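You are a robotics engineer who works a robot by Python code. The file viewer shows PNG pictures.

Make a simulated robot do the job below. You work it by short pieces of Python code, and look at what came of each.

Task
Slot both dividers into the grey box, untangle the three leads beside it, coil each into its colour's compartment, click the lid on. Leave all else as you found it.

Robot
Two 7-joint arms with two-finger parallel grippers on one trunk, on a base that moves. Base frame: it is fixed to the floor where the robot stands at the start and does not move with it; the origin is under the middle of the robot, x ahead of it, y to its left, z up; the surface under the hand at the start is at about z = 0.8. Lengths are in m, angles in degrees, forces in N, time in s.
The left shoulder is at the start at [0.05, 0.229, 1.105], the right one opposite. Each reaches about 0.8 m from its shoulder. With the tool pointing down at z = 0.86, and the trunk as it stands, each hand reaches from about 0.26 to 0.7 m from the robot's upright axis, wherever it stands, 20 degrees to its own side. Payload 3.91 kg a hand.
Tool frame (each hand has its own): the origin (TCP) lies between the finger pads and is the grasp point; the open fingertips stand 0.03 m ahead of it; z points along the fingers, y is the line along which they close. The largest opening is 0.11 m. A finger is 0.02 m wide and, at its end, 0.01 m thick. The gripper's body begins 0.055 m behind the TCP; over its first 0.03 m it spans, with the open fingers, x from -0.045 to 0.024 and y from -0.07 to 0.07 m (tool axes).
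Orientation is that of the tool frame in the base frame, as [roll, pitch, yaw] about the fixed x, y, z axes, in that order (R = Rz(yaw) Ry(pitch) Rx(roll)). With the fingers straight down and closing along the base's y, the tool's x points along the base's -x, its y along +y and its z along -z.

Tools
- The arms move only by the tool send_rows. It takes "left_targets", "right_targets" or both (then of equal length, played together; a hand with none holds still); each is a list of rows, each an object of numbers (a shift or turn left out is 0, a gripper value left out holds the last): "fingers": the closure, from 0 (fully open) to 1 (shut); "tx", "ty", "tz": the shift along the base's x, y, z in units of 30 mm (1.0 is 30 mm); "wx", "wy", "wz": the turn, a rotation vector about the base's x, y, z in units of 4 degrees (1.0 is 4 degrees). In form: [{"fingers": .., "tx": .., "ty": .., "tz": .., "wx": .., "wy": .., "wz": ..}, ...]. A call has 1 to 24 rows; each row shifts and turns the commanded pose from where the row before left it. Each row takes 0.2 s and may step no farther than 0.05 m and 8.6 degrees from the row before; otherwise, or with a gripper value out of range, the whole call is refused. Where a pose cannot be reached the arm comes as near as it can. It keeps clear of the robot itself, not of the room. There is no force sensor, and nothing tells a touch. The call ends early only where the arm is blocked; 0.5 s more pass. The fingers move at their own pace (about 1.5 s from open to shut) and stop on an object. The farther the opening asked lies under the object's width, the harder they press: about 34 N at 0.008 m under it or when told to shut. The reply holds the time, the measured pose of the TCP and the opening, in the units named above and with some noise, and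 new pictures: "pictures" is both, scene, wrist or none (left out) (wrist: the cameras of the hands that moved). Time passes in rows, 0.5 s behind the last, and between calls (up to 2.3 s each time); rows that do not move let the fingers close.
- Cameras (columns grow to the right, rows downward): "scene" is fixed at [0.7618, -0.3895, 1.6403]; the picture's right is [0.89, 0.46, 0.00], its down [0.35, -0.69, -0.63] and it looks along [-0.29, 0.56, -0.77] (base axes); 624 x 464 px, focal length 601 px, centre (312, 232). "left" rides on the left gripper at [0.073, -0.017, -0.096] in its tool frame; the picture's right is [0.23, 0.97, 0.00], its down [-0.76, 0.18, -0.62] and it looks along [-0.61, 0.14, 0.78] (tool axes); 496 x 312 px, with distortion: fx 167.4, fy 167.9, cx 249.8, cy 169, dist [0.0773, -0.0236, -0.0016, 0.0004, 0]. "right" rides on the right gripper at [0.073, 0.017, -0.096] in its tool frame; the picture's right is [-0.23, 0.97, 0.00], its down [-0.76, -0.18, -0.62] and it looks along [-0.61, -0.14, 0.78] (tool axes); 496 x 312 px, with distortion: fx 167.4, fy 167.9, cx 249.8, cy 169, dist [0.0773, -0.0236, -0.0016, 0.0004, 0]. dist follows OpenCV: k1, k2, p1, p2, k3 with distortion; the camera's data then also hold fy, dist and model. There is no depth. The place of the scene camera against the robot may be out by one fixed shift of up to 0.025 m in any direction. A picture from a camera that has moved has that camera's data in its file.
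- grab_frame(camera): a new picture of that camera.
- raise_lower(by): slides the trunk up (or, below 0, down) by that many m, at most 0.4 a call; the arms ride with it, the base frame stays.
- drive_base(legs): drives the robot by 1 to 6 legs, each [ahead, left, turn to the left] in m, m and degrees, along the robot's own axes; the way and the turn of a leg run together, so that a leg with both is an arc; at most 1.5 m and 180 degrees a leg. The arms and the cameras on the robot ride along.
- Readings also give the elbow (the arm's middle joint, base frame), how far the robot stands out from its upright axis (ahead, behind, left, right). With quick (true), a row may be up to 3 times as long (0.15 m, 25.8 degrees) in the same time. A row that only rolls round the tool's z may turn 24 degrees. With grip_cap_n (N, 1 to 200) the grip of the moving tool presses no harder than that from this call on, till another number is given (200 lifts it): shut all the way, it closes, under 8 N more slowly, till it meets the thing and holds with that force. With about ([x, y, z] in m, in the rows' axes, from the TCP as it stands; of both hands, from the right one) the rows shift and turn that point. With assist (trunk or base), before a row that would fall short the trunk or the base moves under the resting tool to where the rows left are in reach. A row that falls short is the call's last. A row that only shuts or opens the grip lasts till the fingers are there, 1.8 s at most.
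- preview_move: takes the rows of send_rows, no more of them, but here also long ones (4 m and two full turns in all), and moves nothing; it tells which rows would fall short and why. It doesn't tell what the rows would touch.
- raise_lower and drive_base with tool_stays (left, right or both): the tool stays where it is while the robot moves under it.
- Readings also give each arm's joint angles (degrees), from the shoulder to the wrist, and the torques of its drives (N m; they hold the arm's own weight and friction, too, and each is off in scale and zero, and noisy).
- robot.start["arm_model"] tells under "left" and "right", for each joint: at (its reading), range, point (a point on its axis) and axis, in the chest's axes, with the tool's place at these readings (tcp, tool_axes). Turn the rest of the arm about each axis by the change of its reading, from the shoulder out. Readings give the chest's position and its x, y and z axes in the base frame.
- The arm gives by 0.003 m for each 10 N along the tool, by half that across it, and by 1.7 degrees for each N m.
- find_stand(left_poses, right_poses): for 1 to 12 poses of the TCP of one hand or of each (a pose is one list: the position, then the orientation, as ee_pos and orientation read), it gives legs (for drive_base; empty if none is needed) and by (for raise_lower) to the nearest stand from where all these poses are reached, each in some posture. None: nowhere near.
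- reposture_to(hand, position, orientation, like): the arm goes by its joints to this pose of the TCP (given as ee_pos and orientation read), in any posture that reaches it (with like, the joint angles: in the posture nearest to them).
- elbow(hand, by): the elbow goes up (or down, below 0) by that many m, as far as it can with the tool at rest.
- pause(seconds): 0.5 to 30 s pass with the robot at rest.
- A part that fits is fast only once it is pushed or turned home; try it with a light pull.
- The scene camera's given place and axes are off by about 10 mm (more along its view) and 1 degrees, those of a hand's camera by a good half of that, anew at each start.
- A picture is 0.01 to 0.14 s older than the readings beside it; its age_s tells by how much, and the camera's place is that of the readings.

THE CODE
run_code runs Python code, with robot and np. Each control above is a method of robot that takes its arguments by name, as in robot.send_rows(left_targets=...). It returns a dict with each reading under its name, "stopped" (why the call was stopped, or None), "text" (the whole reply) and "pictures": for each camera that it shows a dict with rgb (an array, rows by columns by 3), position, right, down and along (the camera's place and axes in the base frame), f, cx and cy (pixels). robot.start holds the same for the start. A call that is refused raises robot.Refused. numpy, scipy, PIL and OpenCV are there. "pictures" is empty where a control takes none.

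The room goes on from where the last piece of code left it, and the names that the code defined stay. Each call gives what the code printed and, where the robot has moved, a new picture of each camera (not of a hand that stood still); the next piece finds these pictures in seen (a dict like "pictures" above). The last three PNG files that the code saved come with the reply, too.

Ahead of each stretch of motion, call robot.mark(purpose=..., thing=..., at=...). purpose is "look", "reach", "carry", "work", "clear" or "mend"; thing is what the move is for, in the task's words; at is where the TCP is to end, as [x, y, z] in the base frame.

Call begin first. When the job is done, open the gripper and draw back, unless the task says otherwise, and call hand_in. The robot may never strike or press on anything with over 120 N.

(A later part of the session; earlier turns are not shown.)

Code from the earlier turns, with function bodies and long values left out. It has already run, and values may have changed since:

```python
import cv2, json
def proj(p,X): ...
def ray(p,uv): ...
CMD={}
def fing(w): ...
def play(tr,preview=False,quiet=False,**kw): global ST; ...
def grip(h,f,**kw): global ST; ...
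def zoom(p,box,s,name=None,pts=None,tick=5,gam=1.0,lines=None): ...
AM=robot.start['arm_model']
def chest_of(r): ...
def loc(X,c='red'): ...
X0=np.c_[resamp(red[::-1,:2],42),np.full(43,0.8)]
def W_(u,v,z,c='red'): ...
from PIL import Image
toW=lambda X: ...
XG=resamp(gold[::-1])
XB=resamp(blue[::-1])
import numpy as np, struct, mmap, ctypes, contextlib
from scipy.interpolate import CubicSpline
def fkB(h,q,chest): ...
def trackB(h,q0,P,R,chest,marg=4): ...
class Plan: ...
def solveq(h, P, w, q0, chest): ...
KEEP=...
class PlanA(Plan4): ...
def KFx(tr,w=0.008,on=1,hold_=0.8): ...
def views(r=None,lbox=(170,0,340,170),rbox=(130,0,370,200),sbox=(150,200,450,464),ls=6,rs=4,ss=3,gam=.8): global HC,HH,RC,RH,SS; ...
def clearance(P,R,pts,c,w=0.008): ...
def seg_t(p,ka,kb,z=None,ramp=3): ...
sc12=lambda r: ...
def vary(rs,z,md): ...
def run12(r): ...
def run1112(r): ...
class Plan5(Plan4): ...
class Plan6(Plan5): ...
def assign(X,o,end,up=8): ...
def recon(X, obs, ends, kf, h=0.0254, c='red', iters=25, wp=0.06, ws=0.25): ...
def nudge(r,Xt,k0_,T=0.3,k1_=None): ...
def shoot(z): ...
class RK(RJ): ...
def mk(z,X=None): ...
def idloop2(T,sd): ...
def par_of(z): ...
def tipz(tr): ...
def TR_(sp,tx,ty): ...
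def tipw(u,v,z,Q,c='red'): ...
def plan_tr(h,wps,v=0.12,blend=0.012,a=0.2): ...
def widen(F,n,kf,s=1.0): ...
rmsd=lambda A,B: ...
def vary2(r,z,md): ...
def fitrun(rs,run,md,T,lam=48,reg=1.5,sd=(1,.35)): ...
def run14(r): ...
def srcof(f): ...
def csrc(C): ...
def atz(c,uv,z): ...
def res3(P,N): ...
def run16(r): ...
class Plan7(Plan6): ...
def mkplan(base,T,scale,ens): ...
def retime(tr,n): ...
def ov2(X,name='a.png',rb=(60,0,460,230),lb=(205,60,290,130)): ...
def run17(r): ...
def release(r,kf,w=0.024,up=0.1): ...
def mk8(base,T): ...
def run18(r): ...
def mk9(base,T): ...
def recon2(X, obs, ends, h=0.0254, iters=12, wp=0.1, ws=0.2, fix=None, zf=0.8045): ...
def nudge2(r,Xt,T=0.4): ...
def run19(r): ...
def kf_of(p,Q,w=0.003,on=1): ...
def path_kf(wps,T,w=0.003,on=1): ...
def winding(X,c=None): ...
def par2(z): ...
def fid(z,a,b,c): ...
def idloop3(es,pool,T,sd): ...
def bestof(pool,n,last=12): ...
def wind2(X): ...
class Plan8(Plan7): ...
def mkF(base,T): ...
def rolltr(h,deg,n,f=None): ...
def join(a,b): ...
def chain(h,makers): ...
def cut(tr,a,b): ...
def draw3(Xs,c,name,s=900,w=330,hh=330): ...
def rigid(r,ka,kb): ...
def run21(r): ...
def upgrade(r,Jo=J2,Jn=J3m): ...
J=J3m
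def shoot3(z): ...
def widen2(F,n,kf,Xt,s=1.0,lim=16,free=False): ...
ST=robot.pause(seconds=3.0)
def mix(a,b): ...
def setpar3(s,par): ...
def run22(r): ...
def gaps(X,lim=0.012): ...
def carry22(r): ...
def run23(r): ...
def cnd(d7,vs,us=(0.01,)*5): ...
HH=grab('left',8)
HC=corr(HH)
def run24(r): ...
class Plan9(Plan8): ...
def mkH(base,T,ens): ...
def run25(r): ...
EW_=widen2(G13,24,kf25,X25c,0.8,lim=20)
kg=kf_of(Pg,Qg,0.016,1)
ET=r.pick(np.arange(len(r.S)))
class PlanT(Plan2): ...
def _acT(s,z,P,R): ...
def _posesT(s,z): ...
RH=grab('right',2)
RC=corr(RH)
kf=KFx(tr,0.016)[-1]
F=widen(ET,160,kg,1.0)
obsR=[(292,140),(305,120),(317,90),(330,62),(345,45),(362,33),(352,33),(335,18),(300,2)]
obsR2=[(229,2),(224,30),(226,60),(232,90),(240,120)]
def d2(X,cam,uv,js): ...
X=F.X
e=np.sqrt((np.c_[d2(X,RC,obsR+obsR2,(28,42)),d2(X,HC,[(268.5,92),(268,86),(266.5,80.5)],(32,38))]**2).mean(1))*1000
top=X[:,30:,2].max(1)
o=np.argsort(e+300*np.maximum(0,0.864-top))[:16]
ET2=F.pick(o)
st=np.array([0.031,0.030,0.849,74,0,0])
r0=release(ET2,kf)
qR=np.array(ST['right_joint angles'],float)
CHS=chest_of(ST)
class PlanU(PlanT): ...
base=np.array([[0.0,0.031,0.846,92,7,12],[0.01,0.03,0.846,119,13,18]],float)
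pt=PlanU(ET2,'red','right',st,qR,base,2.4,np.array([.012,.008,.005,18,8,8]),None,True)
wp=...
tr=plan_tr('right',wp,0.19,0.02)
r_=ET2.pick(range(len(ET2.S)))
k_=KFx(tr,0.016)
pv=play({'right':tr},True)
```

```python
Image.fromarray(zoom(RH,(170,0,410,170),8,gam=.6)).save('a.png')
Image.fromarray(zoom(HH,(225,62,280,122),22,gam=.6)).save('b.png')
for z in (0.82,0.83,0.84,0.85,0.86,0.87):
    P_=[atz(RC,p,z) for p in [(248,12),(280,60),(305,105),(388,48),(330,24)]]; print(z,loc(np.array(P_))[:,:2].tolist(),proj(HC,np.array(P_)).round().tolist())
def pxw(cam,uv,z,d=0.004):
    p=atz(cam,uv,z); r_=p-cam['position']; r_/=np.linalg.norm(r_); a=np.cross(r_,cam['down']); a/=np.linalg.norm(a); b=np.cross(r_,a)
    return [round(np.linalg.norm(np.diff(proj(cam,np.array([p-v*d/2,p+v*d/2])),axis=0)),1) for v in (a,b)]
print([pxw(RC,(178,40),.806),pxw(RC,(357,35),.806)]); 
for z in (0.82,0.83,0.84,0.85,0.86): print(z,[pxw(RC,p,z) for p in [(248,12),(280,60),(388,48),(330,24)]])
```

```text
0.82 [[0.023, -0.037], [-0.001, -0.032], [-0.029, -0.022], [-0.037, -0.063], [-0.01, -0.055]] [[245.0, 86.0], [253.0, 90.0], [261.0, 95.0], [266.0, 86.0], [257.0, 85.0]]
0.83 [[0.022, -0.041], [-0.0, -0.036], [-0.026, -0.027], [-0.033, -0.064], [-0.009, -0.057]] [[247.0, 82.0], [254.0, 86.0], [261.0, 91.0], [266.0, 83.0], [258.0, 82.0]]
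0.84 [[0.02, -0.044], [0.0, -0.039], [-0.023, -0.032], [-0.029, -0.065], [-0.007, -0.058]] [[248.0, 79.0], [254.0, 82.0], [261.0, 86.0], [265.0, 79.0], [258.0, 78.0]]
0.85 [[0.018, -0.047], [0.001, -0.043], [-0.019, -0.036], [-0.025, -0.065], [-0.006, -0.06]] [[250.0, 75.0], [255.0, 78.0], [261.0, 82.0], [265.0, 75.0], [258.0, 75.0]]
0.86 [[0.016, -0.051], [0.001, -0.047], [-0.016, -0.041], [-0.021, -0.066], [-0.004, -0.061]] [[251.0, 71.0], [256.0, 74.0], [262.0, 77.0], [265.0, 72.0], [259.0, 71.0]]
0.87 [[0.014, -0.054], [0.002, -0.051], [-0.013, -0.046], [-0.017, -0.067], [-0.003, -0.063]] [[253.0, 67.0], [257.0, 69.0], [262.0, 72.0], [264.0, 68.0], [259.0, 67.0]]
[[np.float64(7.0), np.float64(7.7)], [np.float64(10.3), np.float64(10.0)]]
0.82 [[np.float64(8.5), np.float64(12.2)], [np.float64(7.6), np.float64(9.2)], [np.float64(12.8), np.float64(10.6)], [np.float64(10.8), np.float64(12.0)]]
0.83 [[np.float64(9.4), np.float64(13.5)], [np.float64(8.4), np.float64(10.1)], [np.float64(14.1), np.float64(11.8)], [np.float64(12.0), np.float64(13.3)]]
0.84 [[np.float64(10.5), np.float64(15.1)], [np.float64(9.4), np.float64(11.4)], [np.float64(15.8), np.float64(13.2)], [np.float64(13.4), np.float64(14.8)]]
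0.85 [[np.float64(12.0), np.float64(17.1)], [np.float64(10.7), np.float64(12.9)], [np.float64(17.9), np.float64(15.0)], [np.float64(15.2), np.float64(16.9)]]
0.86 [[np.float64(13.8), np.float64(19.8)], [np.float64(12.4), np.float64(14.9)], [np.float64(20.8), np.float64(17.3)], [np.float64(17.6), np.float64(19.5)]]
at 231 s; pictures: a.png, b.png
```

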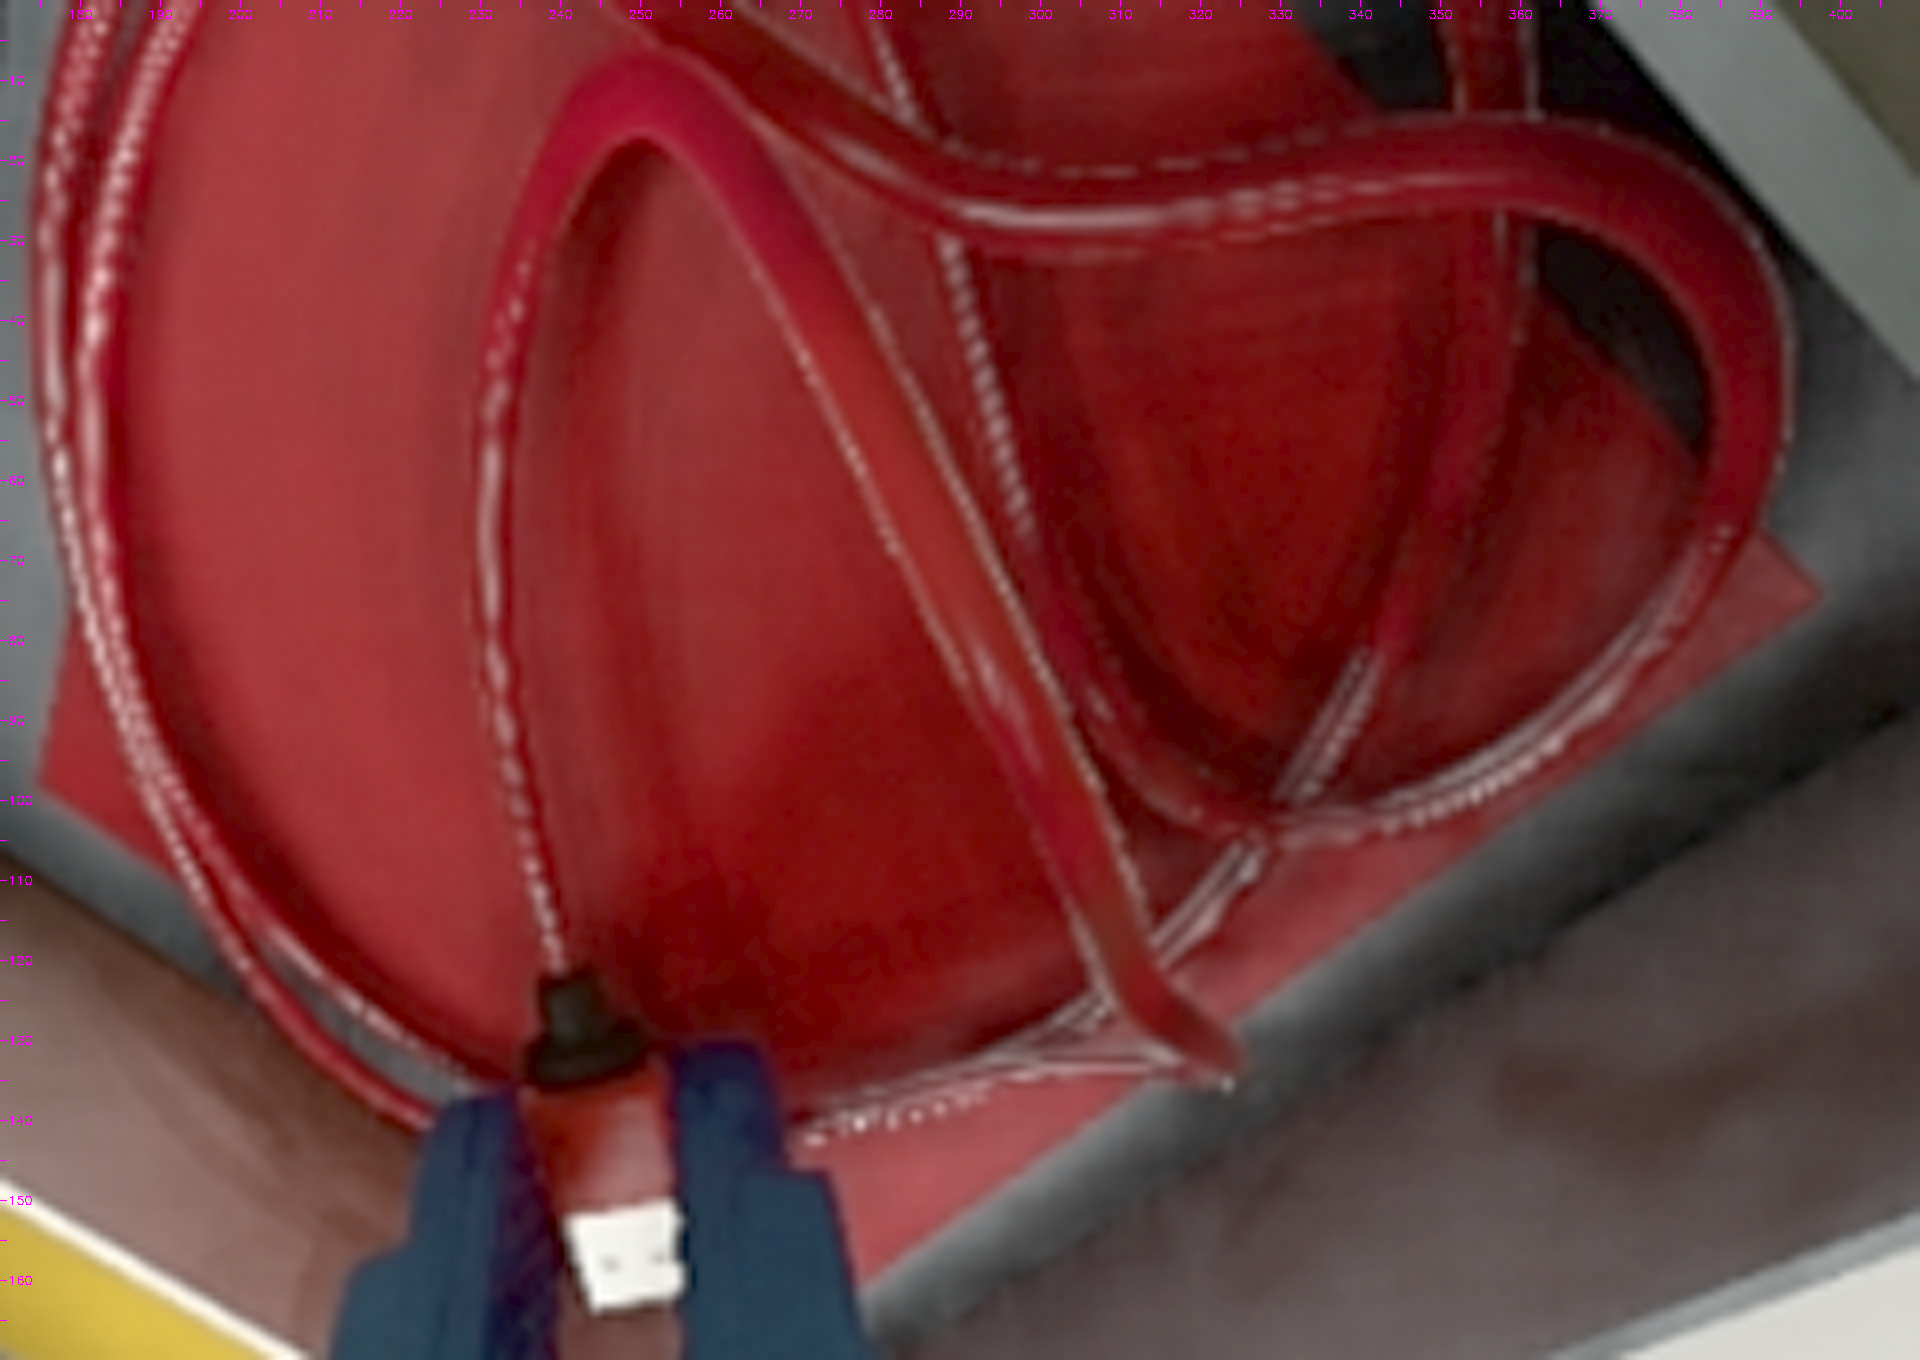

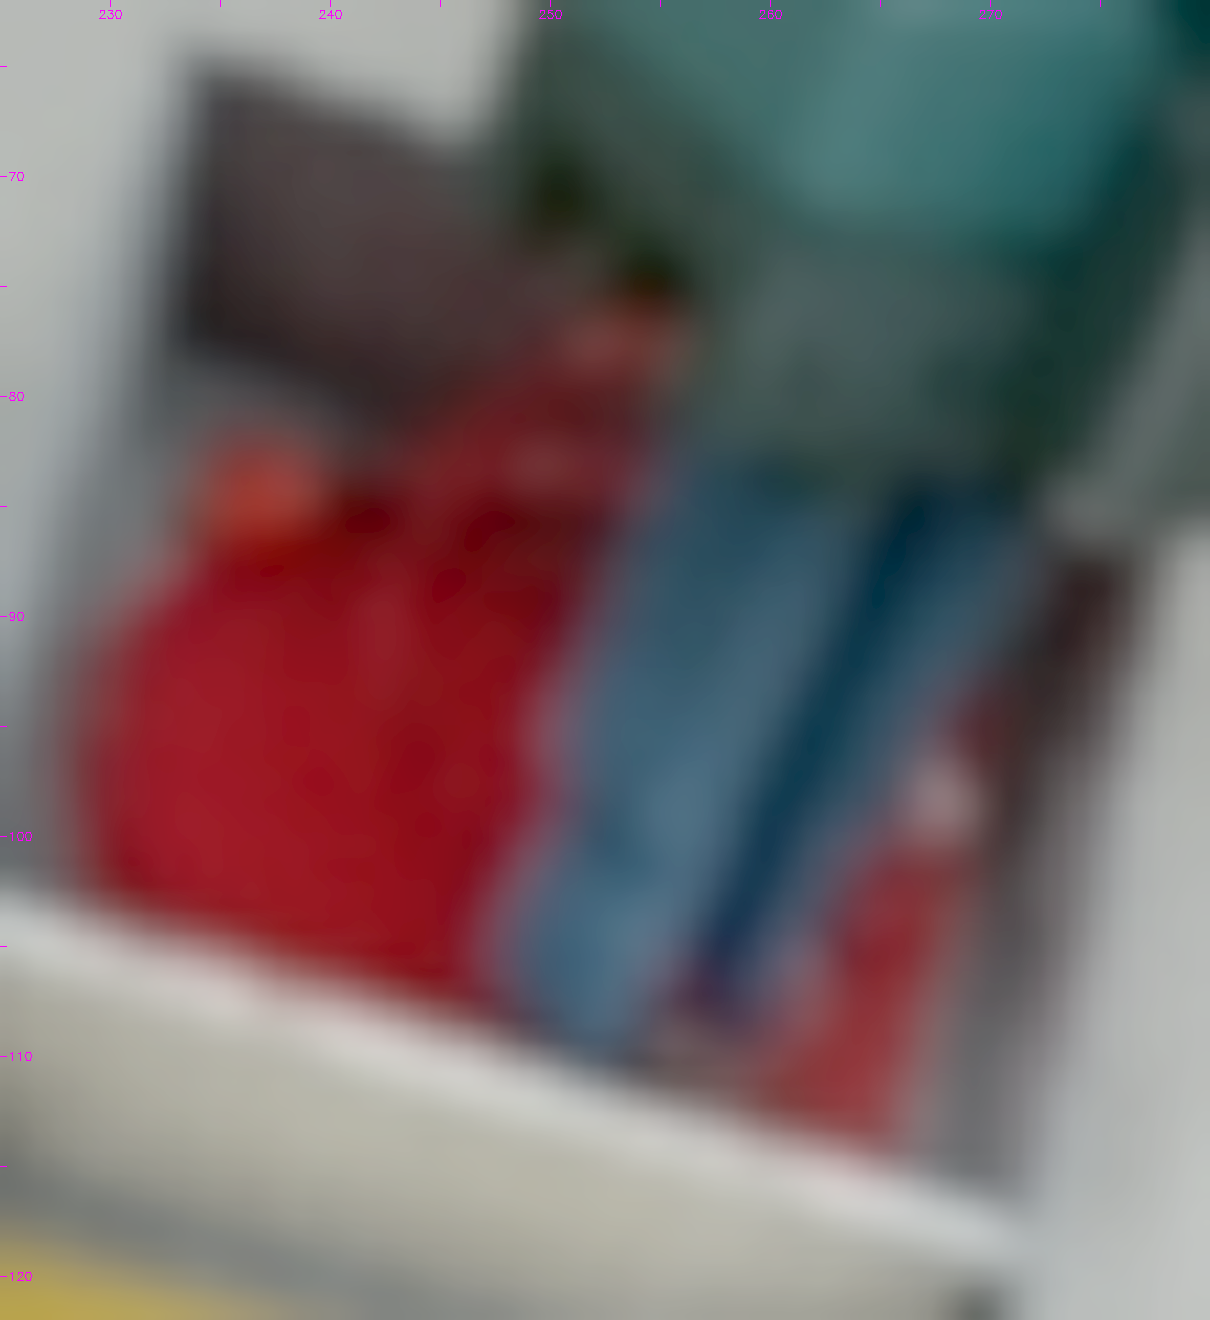

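```python
p0,Q0,_=CMD['right']
end=W_(-0.035,0.02,0.97)
robot.mark(purpose='clear',thing='red lead',at=end.round(3).tolist())
grip('right',fing(0.024))
tr=plan_tr('right',[(p0-Q0.apply([0,0,0.055]),Q0),(end,TR_(120,4,10))],0.14,0.02)
play({'right':tr})
views(lbox=(205,50,300,135),rbox=(100,0,420,200),ls=8,rs=4)
```

```text
t 231.1 stopped None
right [0.6936, -0.1561, 0.8492] [-159.2, 8.8, -48.4] open 0.0237 err mm [ 0.1 -1.3  1.2] deg [0.1 0.1 0. ]
   J [57.9, 28.2, -86.7, 73.3, 75.9, -50.2, -92.7] T [12.34, 0.21, 6.98, 2.06, -0.11, 0.63, 0.15] elb [0.4419, -0.3981, 1.1305]
t 233.7 stopped None
right [0.6786, -0.1575, 0.9713] [-170.7, 5.7, -59.8] open 0.0237 err mm [-0.6 -0.2  1.3] deg [ 0.1 -0.1 -0.3]
   J [72.1, 31.0, -86.6, 88.4, 76.7, -73.0, -68.3] T [12.39, 0.08, 7.98, 0.51, -0.38, 0.55, 0.12] elb [0.462, -0.4116, 1.1954]
at 234 s; pictures: scene, right, a.png, b.png
```

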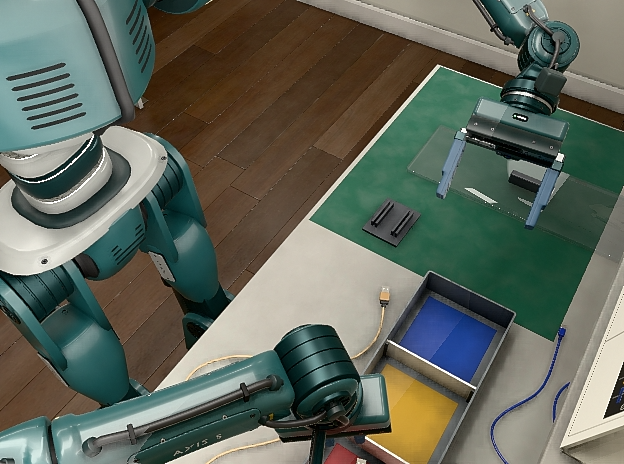

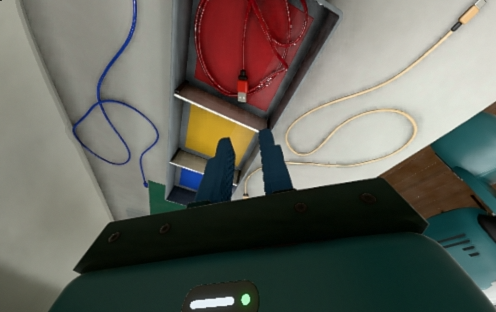

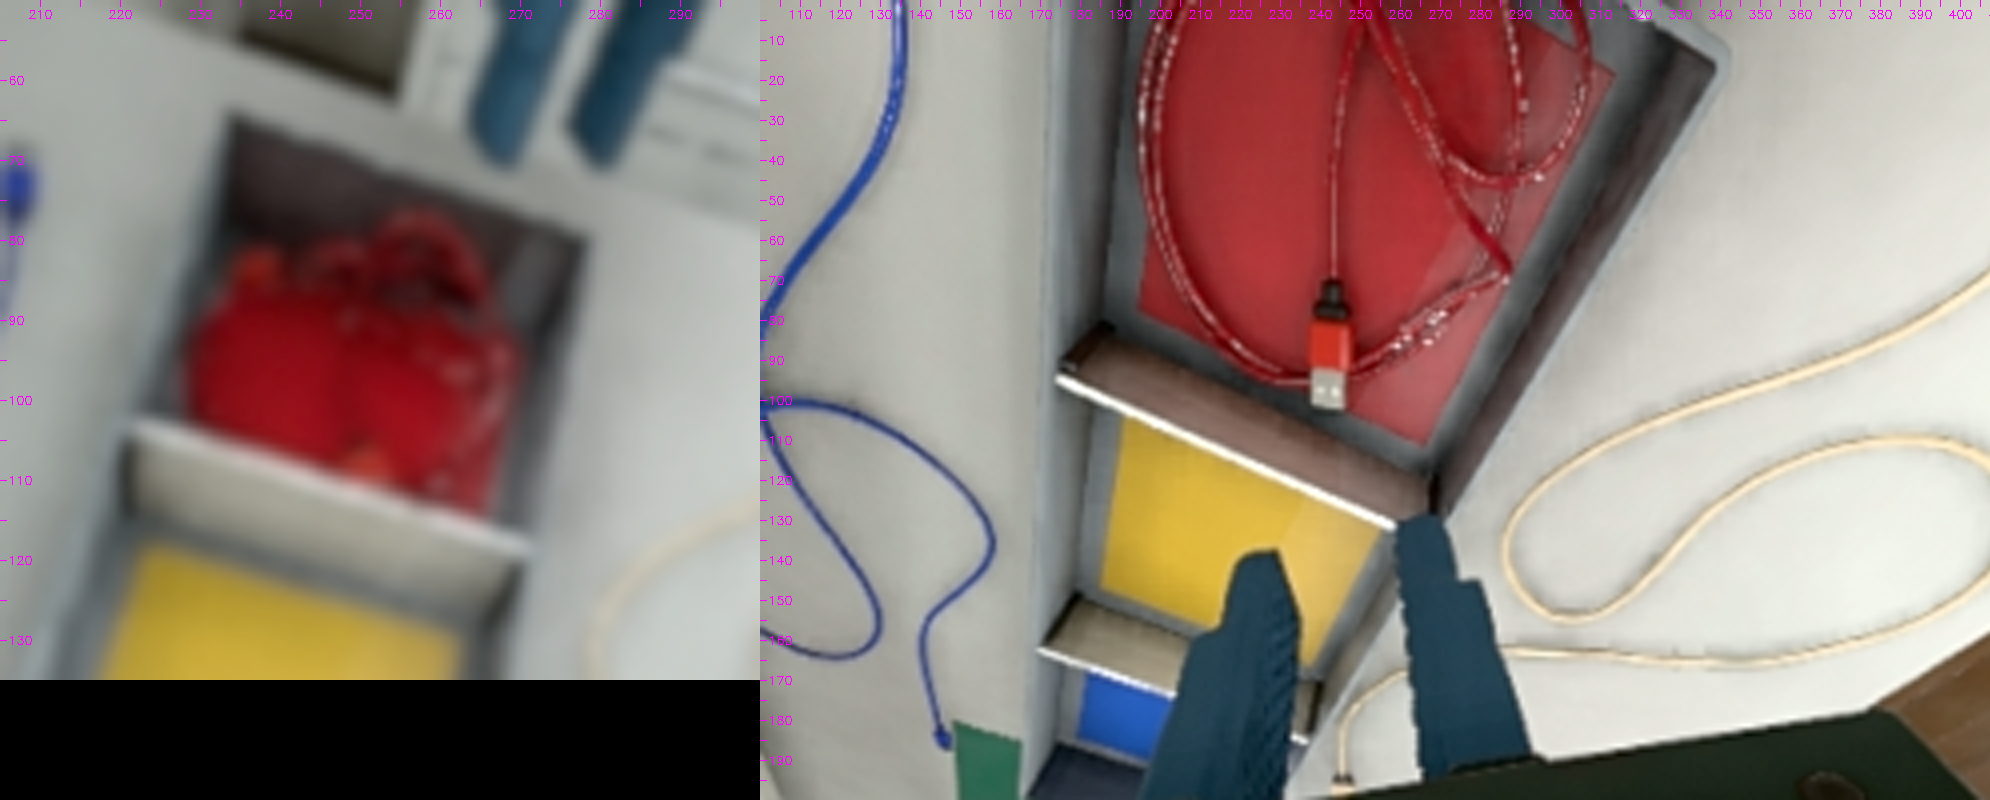

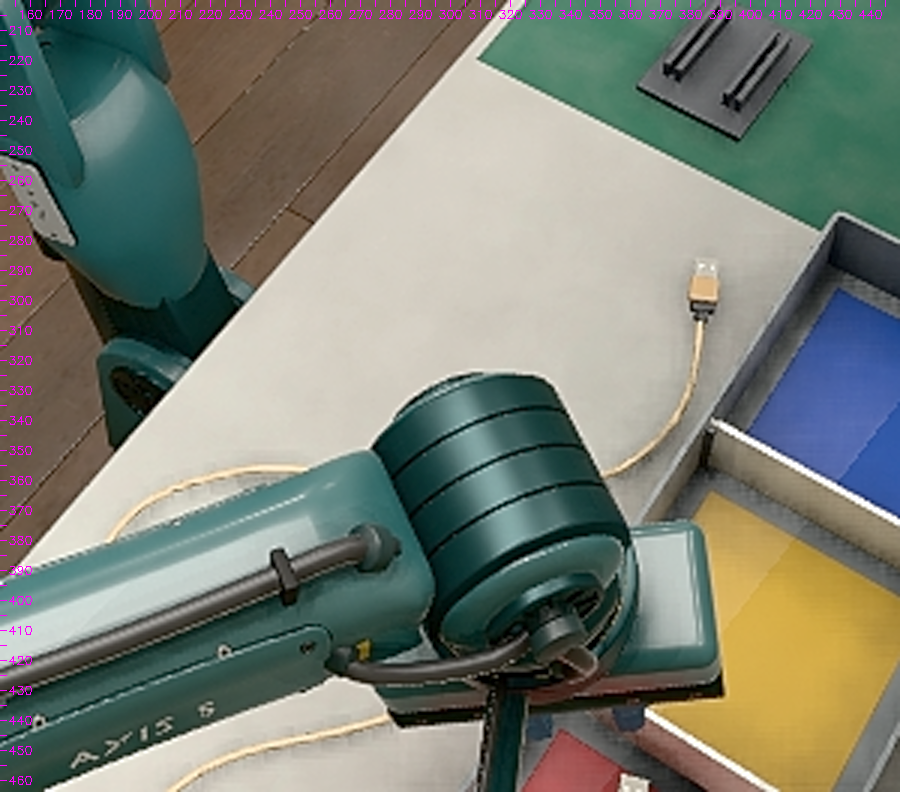

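```python
Image.fromarray(zoom(RH,(0,0,496,220),4,gam=.8)).save('a.png')
Image.fromarray(zoom(HH,(90,30,380,260),6,gam=.8)).save('b.png')
print(XG.shape,XB.shape,X0.shape)
im=np.full((900,1900,3),255,np.uint8)
def curv(X):
    t=np.diff(X[:,:2],axis=0); a=np.unwrap(np.arctan2(t[:,1],t[:,0])); return np.diff(a)
for k,(X,col) in enumerate(((X0,(200,0,0)),(XG,(200,150,0)),(XB,(0,0,200)))):
    L=X-X.mean(0); P_=np.c_[310+630*k-L[:,1]*1100,300-L[:,0]*1100].astype(np.int32); cv2.polylines(im,[P_],False,col,2)
    for j in range(0,len(X),5): cv2.putText(im,str(j),tuple(map(int,P_[j])),0,.5,(0,0,0),1)
    c=curv(X); P_=np.c_[20+630*k+np.arange(len(c))*580/len(c),750-c*150].astype(np.int32); cv2.polylines(im,[P_],False,col,2); cv2.line(im,(20+630*k,750),(600+630*k,750),(0,0,0),1)
    print(np.linalg.norm(np.diff(X,axis=0),axis=1).sum().round(3),np.degrees(c).round().astype(int).tolist())
Image.fromarray(im).save('c.png')
```

```text
(39, 3) (42, 3) (43, 3)
1.066 [3, 7, 21, 19, 29, 42, 21, -8, -41, -36, -23, -9, -4, -3, -10, -15, -14, -9, -10, -17, -25, -31, -21, -19, -22, -19, -15, -26, -32, -29, -16, -7, -4, -5, -6, -6, -4, -3, -2, -1, 0]
0.949 [4, -8, -17, -12, -5, 2, 6, 17, 29, 33, 33, 58, 38, 5, -13, -23, -22, -21, -20, -19, -29, -24, -17, -13, -10, -8, -7, -5, -2, 2, 5, 7, 11, 16, 13, 4, -4]
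1.031 [-8, -9, -9, -8, -6, -4, 0, 22, 41, 28, 21, 18, 15, 12, 11, 11, 11, 13, 17, 23, 25, 35, 32, 28, 24, 15, 8, 0, -8, -18, -16, -11, -7, 0, 7, 14, 12, 8, 5, 2]
at 234 s; pictures: a.png, b.png, c.png
```

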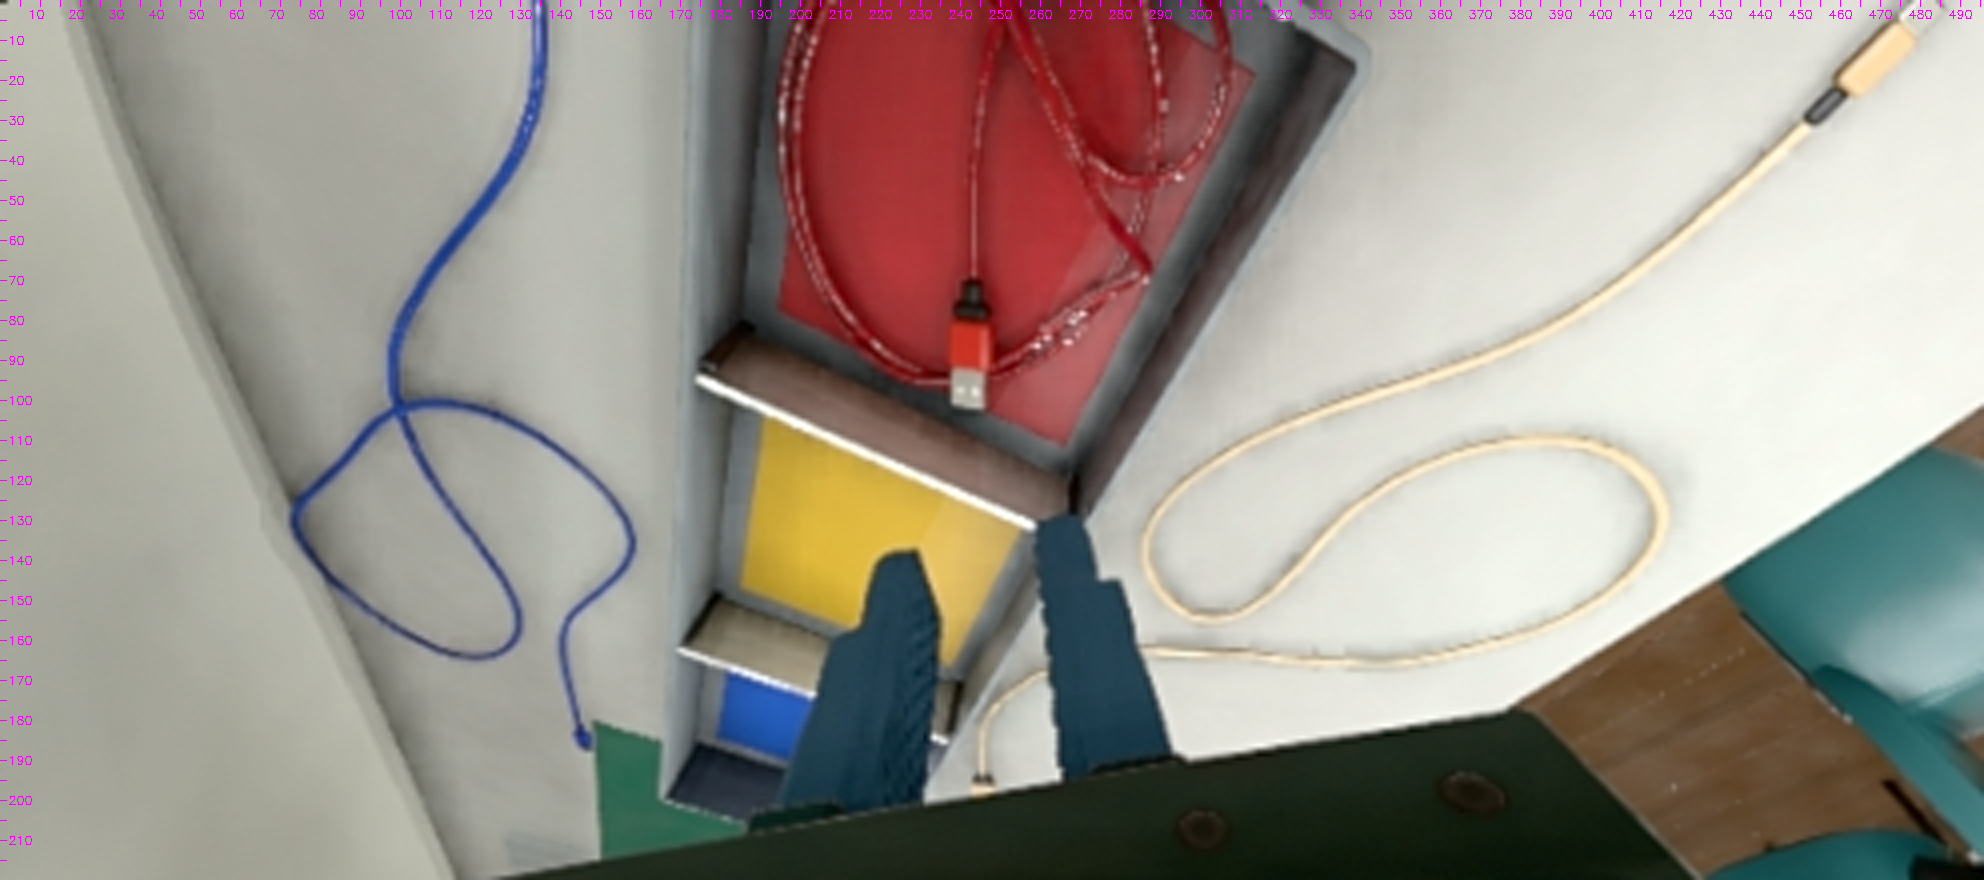

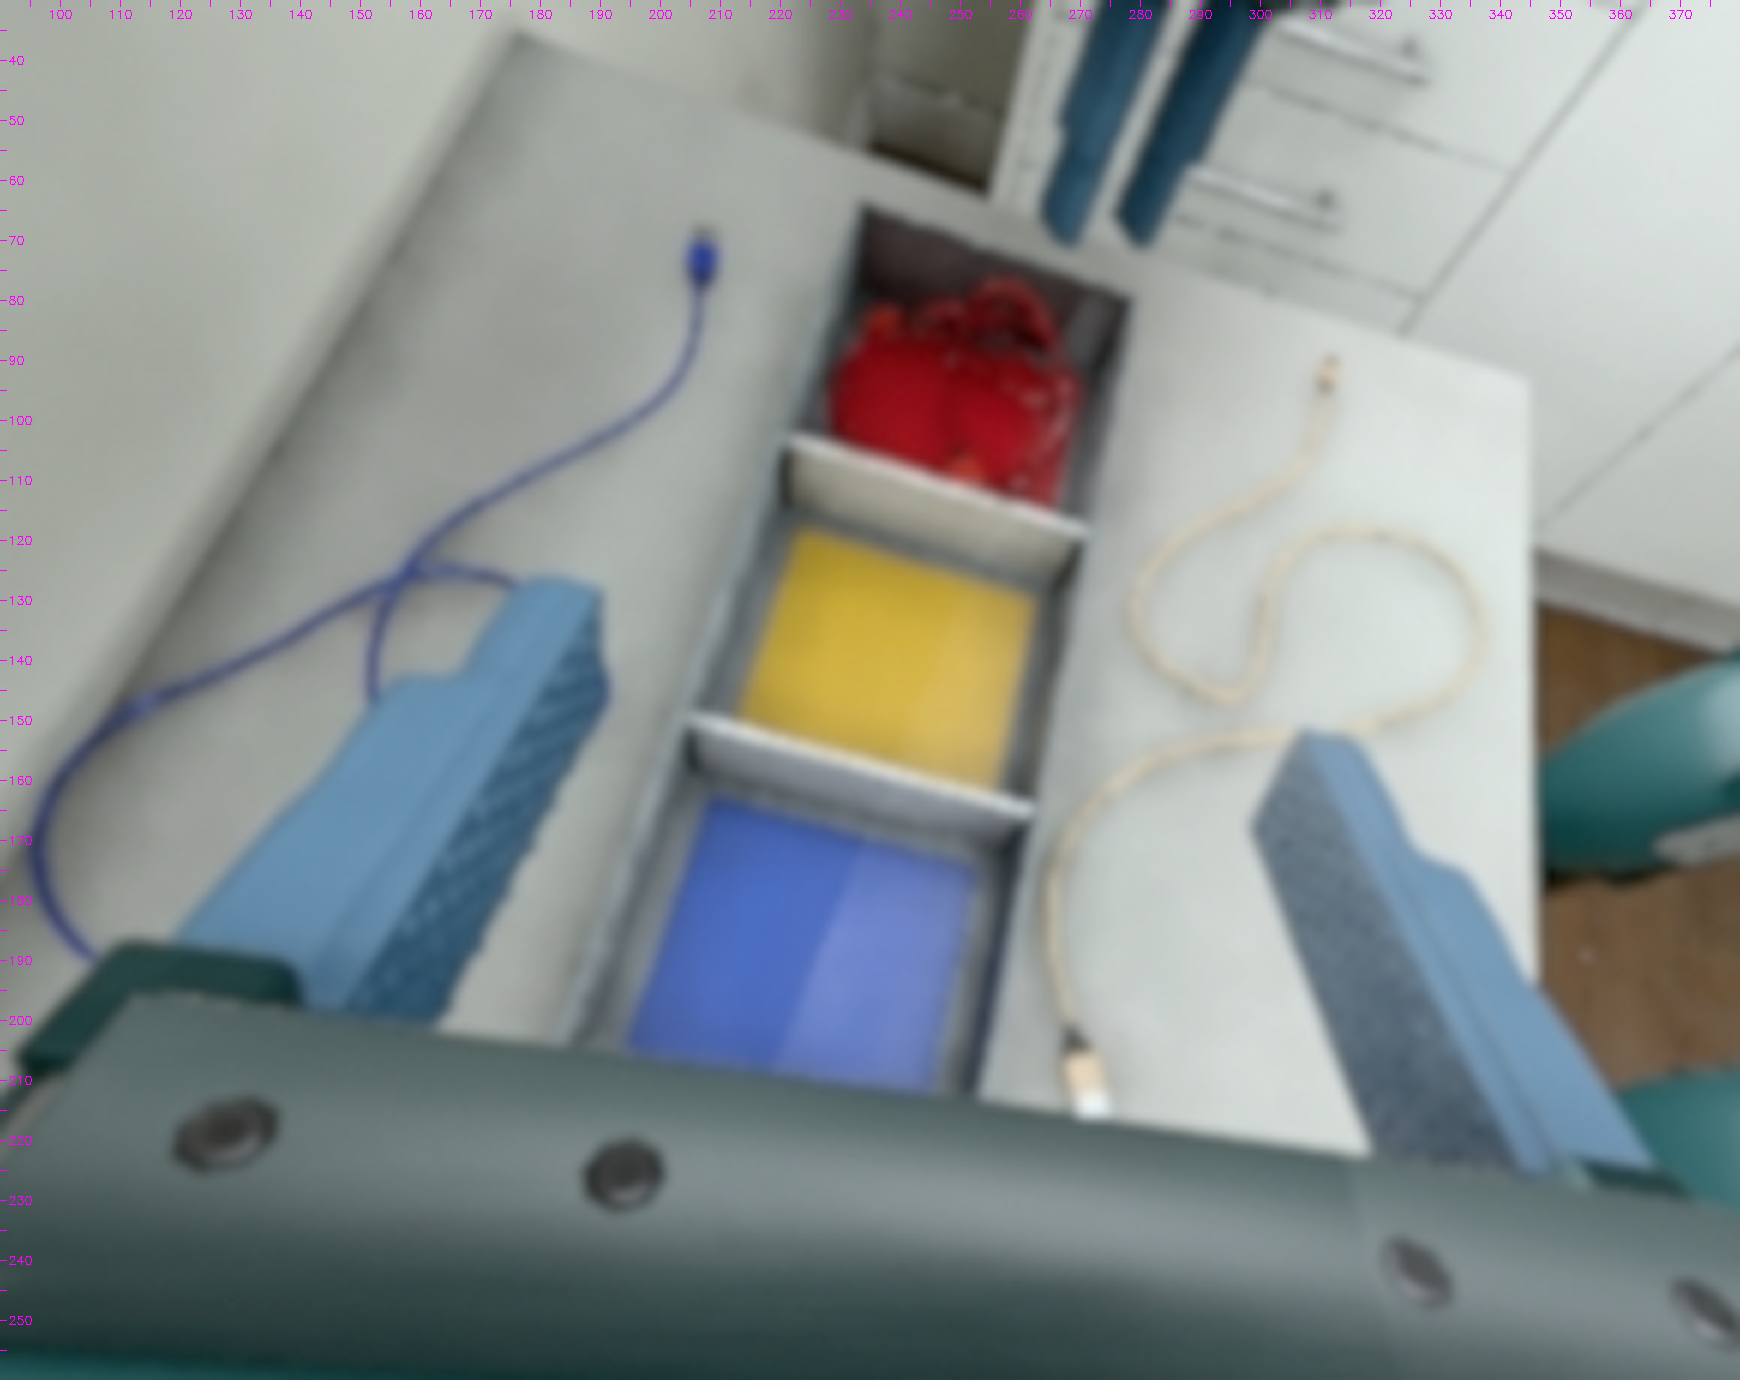

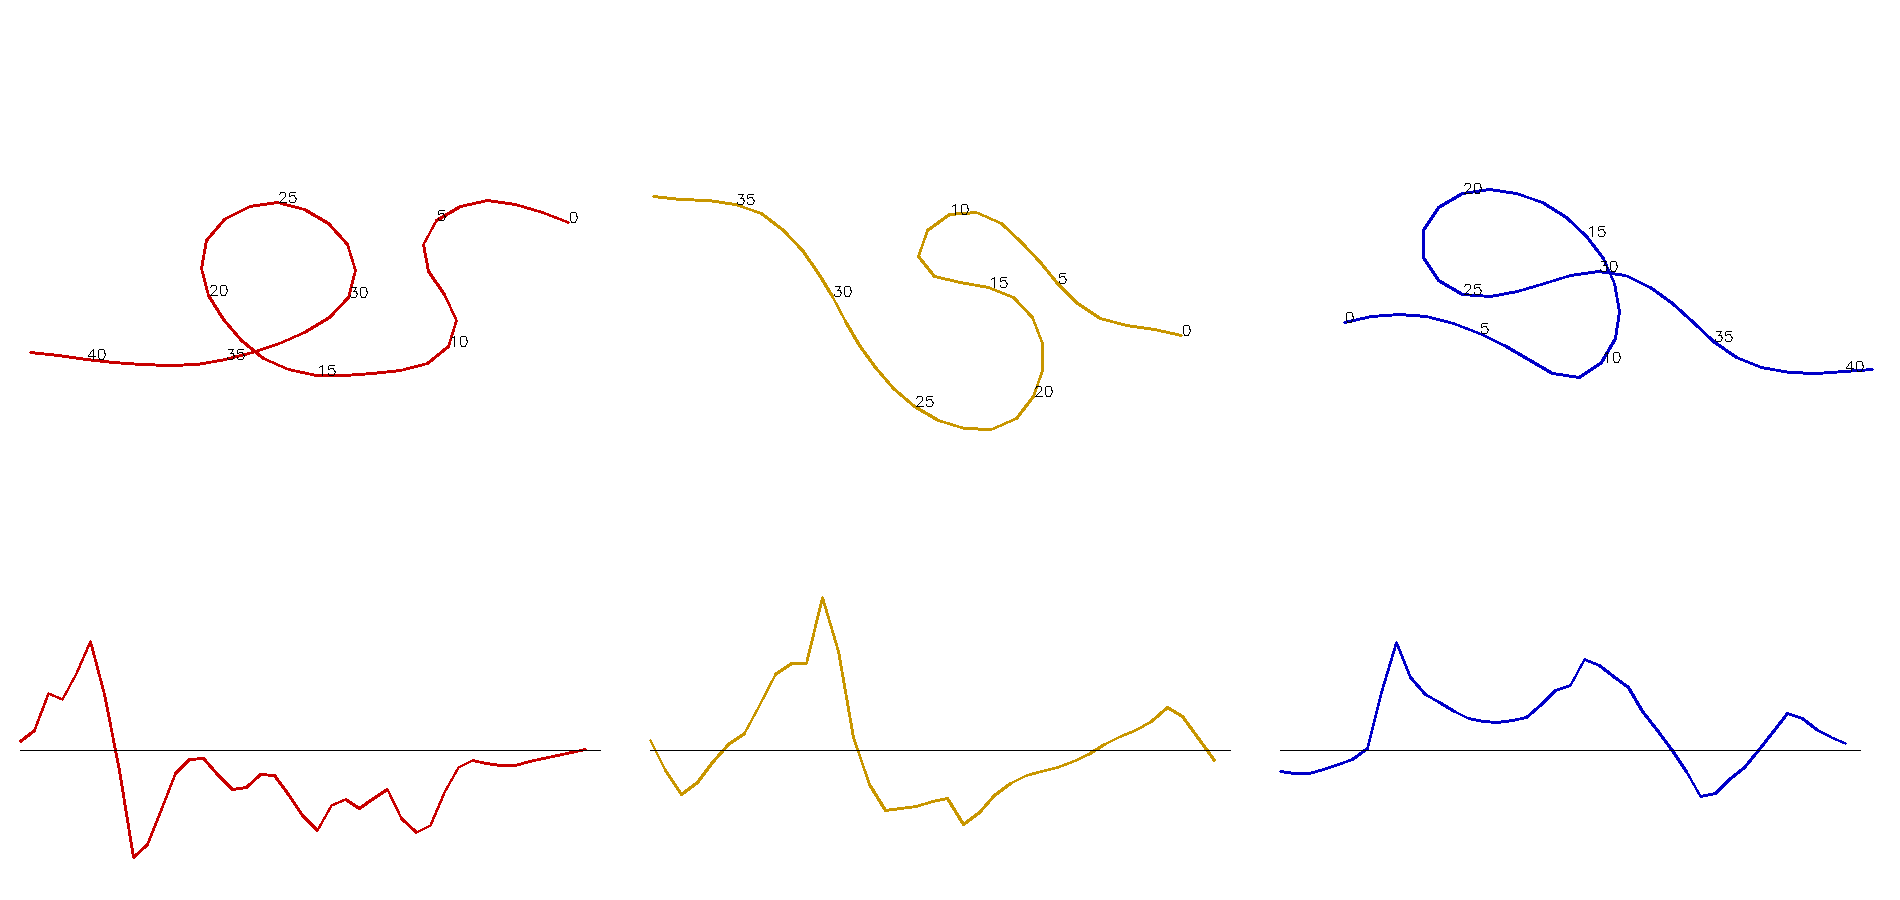

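```python
np.set_printoptions(suppress=True,precision=5)
print(EW_.par[:3]); print(type(J), [k for k in dir(J) if not k.startswith('__')][:60])
for k in ('SRC','src','SRC3','code'):
    if hasattr(J,k): print(k,len(getattr(J,k)))
import os; print(os.cpu_count(), os.listdir('.')[:80])
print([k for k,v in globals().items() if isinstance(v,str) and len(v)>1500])
```

```text
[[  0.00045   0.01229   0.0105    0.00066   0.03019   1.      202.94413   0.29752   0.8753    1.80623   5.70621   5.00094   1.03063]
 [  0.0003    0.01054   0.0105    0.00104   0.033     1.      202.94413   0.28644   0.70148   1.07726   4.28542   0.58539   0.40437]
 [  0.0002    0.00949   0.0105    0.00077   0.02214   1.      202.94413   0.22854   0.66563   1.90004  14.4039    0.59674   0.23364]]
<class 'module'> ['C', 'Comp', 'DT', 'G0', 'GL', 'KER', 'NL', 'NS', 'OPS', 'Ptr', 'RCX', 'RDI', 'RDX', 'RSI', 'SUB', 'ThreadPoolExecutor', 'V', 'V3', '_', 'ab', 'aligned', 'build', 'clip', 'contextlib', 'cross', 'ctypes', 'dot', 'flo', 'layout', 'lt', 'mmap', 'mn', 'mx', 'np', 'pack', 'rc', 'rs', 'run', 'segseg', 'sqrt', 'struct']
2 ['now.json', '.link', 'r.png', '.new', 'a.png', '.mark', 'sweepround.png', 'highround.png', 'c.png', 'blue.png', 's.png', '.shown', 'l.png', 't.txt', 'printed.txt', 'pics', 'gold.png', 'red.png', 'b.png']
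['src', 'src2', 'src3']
at 234 s; pictures: none, as the robot has not moved
```

```python
np.set_printoptions(suppress=True,precision=3,linewidth=200)
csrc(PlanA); print(PlanA.__mro__)
for k,v in list(globals().items()):
    if isinstance(v,Plan) and hasattr(v,'es'):
        kn=v.knots(v.es.m[None])[0]; print(k,type(v).__name__,'T',v.T,'f',round(float(getattr(v,'f',0)),2),kn.shape,'z',kn[0,2].round(2),kn[-1,2].round(2))
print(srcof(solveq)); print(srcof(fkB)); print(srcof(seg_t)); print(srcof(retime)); print(KEEP); print(AM['left']['range'],AM['right']['range'])
```

```text
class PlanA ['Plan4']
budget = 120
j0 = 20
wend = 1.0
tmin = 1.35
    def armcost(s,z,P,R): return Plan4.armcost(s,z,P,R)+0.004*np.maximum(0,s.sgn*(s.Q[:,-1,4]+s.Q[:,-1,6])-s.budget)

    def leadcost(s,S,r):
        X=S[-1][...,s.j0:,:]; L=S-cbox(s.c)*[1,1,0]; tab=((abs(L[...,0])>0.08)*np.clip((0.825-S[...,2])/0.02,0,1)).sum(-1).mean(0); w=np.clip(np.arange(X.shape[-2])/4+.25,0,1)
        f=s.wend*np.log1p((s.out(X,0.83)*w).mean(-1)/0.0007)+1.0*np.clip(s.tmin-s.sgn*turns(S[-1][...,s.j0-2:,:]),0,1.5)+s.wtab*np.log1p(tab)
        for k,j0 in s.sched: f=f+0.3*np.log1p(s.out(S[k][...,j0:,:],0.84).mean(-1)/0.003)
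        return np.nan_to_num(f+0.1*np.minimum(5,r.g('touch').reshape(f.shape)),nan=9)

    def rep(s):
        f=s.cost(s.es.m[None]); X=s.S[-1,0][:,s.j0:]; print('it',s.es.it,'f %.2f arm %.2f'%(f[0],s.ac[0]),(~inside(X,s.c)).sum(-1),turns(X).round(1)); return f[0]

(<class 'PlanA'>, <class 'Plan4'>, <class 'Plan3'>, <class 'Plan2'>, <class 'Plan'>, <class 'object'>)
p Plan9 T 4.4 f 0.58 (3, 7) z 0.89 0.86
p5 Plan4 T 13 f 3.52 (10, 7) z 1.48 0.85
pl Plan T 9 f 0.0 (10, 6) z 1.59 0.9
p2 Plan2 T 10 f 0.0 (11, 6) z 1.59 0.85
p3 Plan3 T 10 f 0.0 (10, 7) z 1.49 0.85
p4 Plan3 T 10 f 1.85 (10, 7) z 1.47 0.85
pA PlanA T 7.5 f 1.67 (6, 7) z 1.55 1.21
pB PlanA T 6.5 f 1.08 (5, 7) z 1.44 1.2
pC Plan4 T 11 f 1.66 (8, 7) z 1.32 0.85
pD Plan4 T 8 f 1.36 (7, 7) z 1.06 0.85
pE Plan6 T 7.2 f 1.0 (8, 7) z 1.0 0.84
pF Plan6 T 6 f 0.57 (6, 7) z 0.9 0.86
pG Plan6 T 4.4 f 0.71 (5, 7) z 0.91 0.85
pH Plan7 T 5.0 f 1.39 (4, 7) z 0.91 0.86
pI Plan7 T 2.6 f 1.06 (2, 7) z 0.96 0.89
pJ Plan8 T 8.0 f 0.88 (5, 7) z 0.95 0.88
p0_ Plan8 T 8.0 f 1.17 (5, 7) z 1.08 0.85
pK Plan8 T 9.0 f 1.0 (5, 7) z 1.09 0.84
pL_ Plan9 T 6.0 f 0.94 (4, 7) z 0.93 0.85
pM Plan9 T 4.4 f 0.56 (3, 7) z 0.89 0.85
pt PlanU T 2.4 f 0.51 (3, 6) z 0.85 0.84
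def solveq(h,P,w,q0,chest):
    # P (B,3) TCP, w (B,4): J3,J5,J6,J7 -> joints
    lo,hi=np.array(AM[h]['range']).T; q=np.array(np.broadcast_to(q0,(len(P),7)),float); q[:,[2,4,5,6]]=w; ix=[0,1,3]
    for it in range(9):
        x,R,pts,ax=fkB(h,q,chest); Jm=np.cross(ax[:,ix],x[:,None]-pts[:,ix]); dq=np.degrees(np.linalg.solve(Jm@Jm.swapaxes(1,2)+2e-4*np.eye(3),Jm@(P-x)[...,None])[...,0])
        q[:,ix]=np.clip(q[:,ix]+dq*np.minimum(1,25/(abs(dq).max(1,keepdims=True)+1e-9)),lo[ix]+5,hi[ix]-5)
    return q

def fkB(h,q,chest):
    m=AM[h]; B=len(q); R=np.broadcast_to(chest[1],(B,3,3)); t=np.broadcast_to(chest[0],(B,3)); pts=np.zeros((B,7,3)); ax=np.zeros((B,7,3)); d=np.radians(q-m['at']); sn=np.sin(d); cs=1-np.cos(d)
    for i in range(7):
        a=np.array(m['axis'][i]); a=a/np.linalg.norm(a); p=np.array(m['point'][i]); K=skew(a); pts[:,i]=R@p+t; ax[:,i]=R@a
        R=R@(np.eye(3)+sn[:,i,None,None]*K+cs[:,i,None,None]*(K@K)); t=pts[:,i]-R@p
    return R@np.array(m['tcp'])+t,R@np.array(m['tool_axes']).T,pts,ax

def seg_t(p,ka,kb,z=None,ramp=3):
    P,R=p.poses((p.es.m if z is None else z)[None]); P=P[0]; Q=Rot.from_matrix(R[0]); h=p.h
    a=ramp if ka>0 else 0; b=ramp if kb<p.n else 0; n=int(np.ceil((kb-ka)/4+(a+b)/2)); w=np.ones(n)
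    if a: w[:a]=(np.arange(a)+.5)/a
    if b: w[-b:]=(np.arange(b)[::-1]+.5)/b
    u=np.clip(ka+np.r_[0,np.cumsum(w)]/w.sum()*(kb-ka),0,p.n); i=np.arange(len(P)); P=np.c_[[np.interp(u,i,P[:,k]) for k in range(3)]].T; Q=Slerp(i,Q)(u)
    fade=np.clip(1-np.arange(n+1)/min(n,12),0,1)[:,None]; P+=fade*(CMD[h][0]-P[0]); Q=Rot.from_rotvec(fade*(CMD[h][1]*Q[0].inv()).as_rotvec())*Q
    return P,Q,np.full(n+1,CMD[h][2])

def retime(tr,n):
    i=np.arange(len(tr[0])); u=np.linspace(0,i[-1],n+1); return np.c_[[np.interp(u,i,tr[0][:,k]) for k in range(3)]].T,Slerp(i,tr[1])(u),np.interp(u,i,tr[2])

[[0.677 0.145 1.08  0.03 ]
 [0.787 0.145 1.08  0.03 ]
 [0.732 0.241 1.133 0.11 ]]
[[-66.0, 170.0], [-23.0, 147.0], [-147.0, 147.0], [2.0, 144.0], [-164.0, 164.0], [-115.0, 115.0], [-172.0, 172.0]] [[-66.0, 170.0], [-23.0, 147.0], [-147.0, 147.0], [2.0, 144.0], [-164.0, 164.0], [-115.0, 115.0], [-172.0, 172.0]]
at 234 s; pictures: none, as the robot has not moved
```

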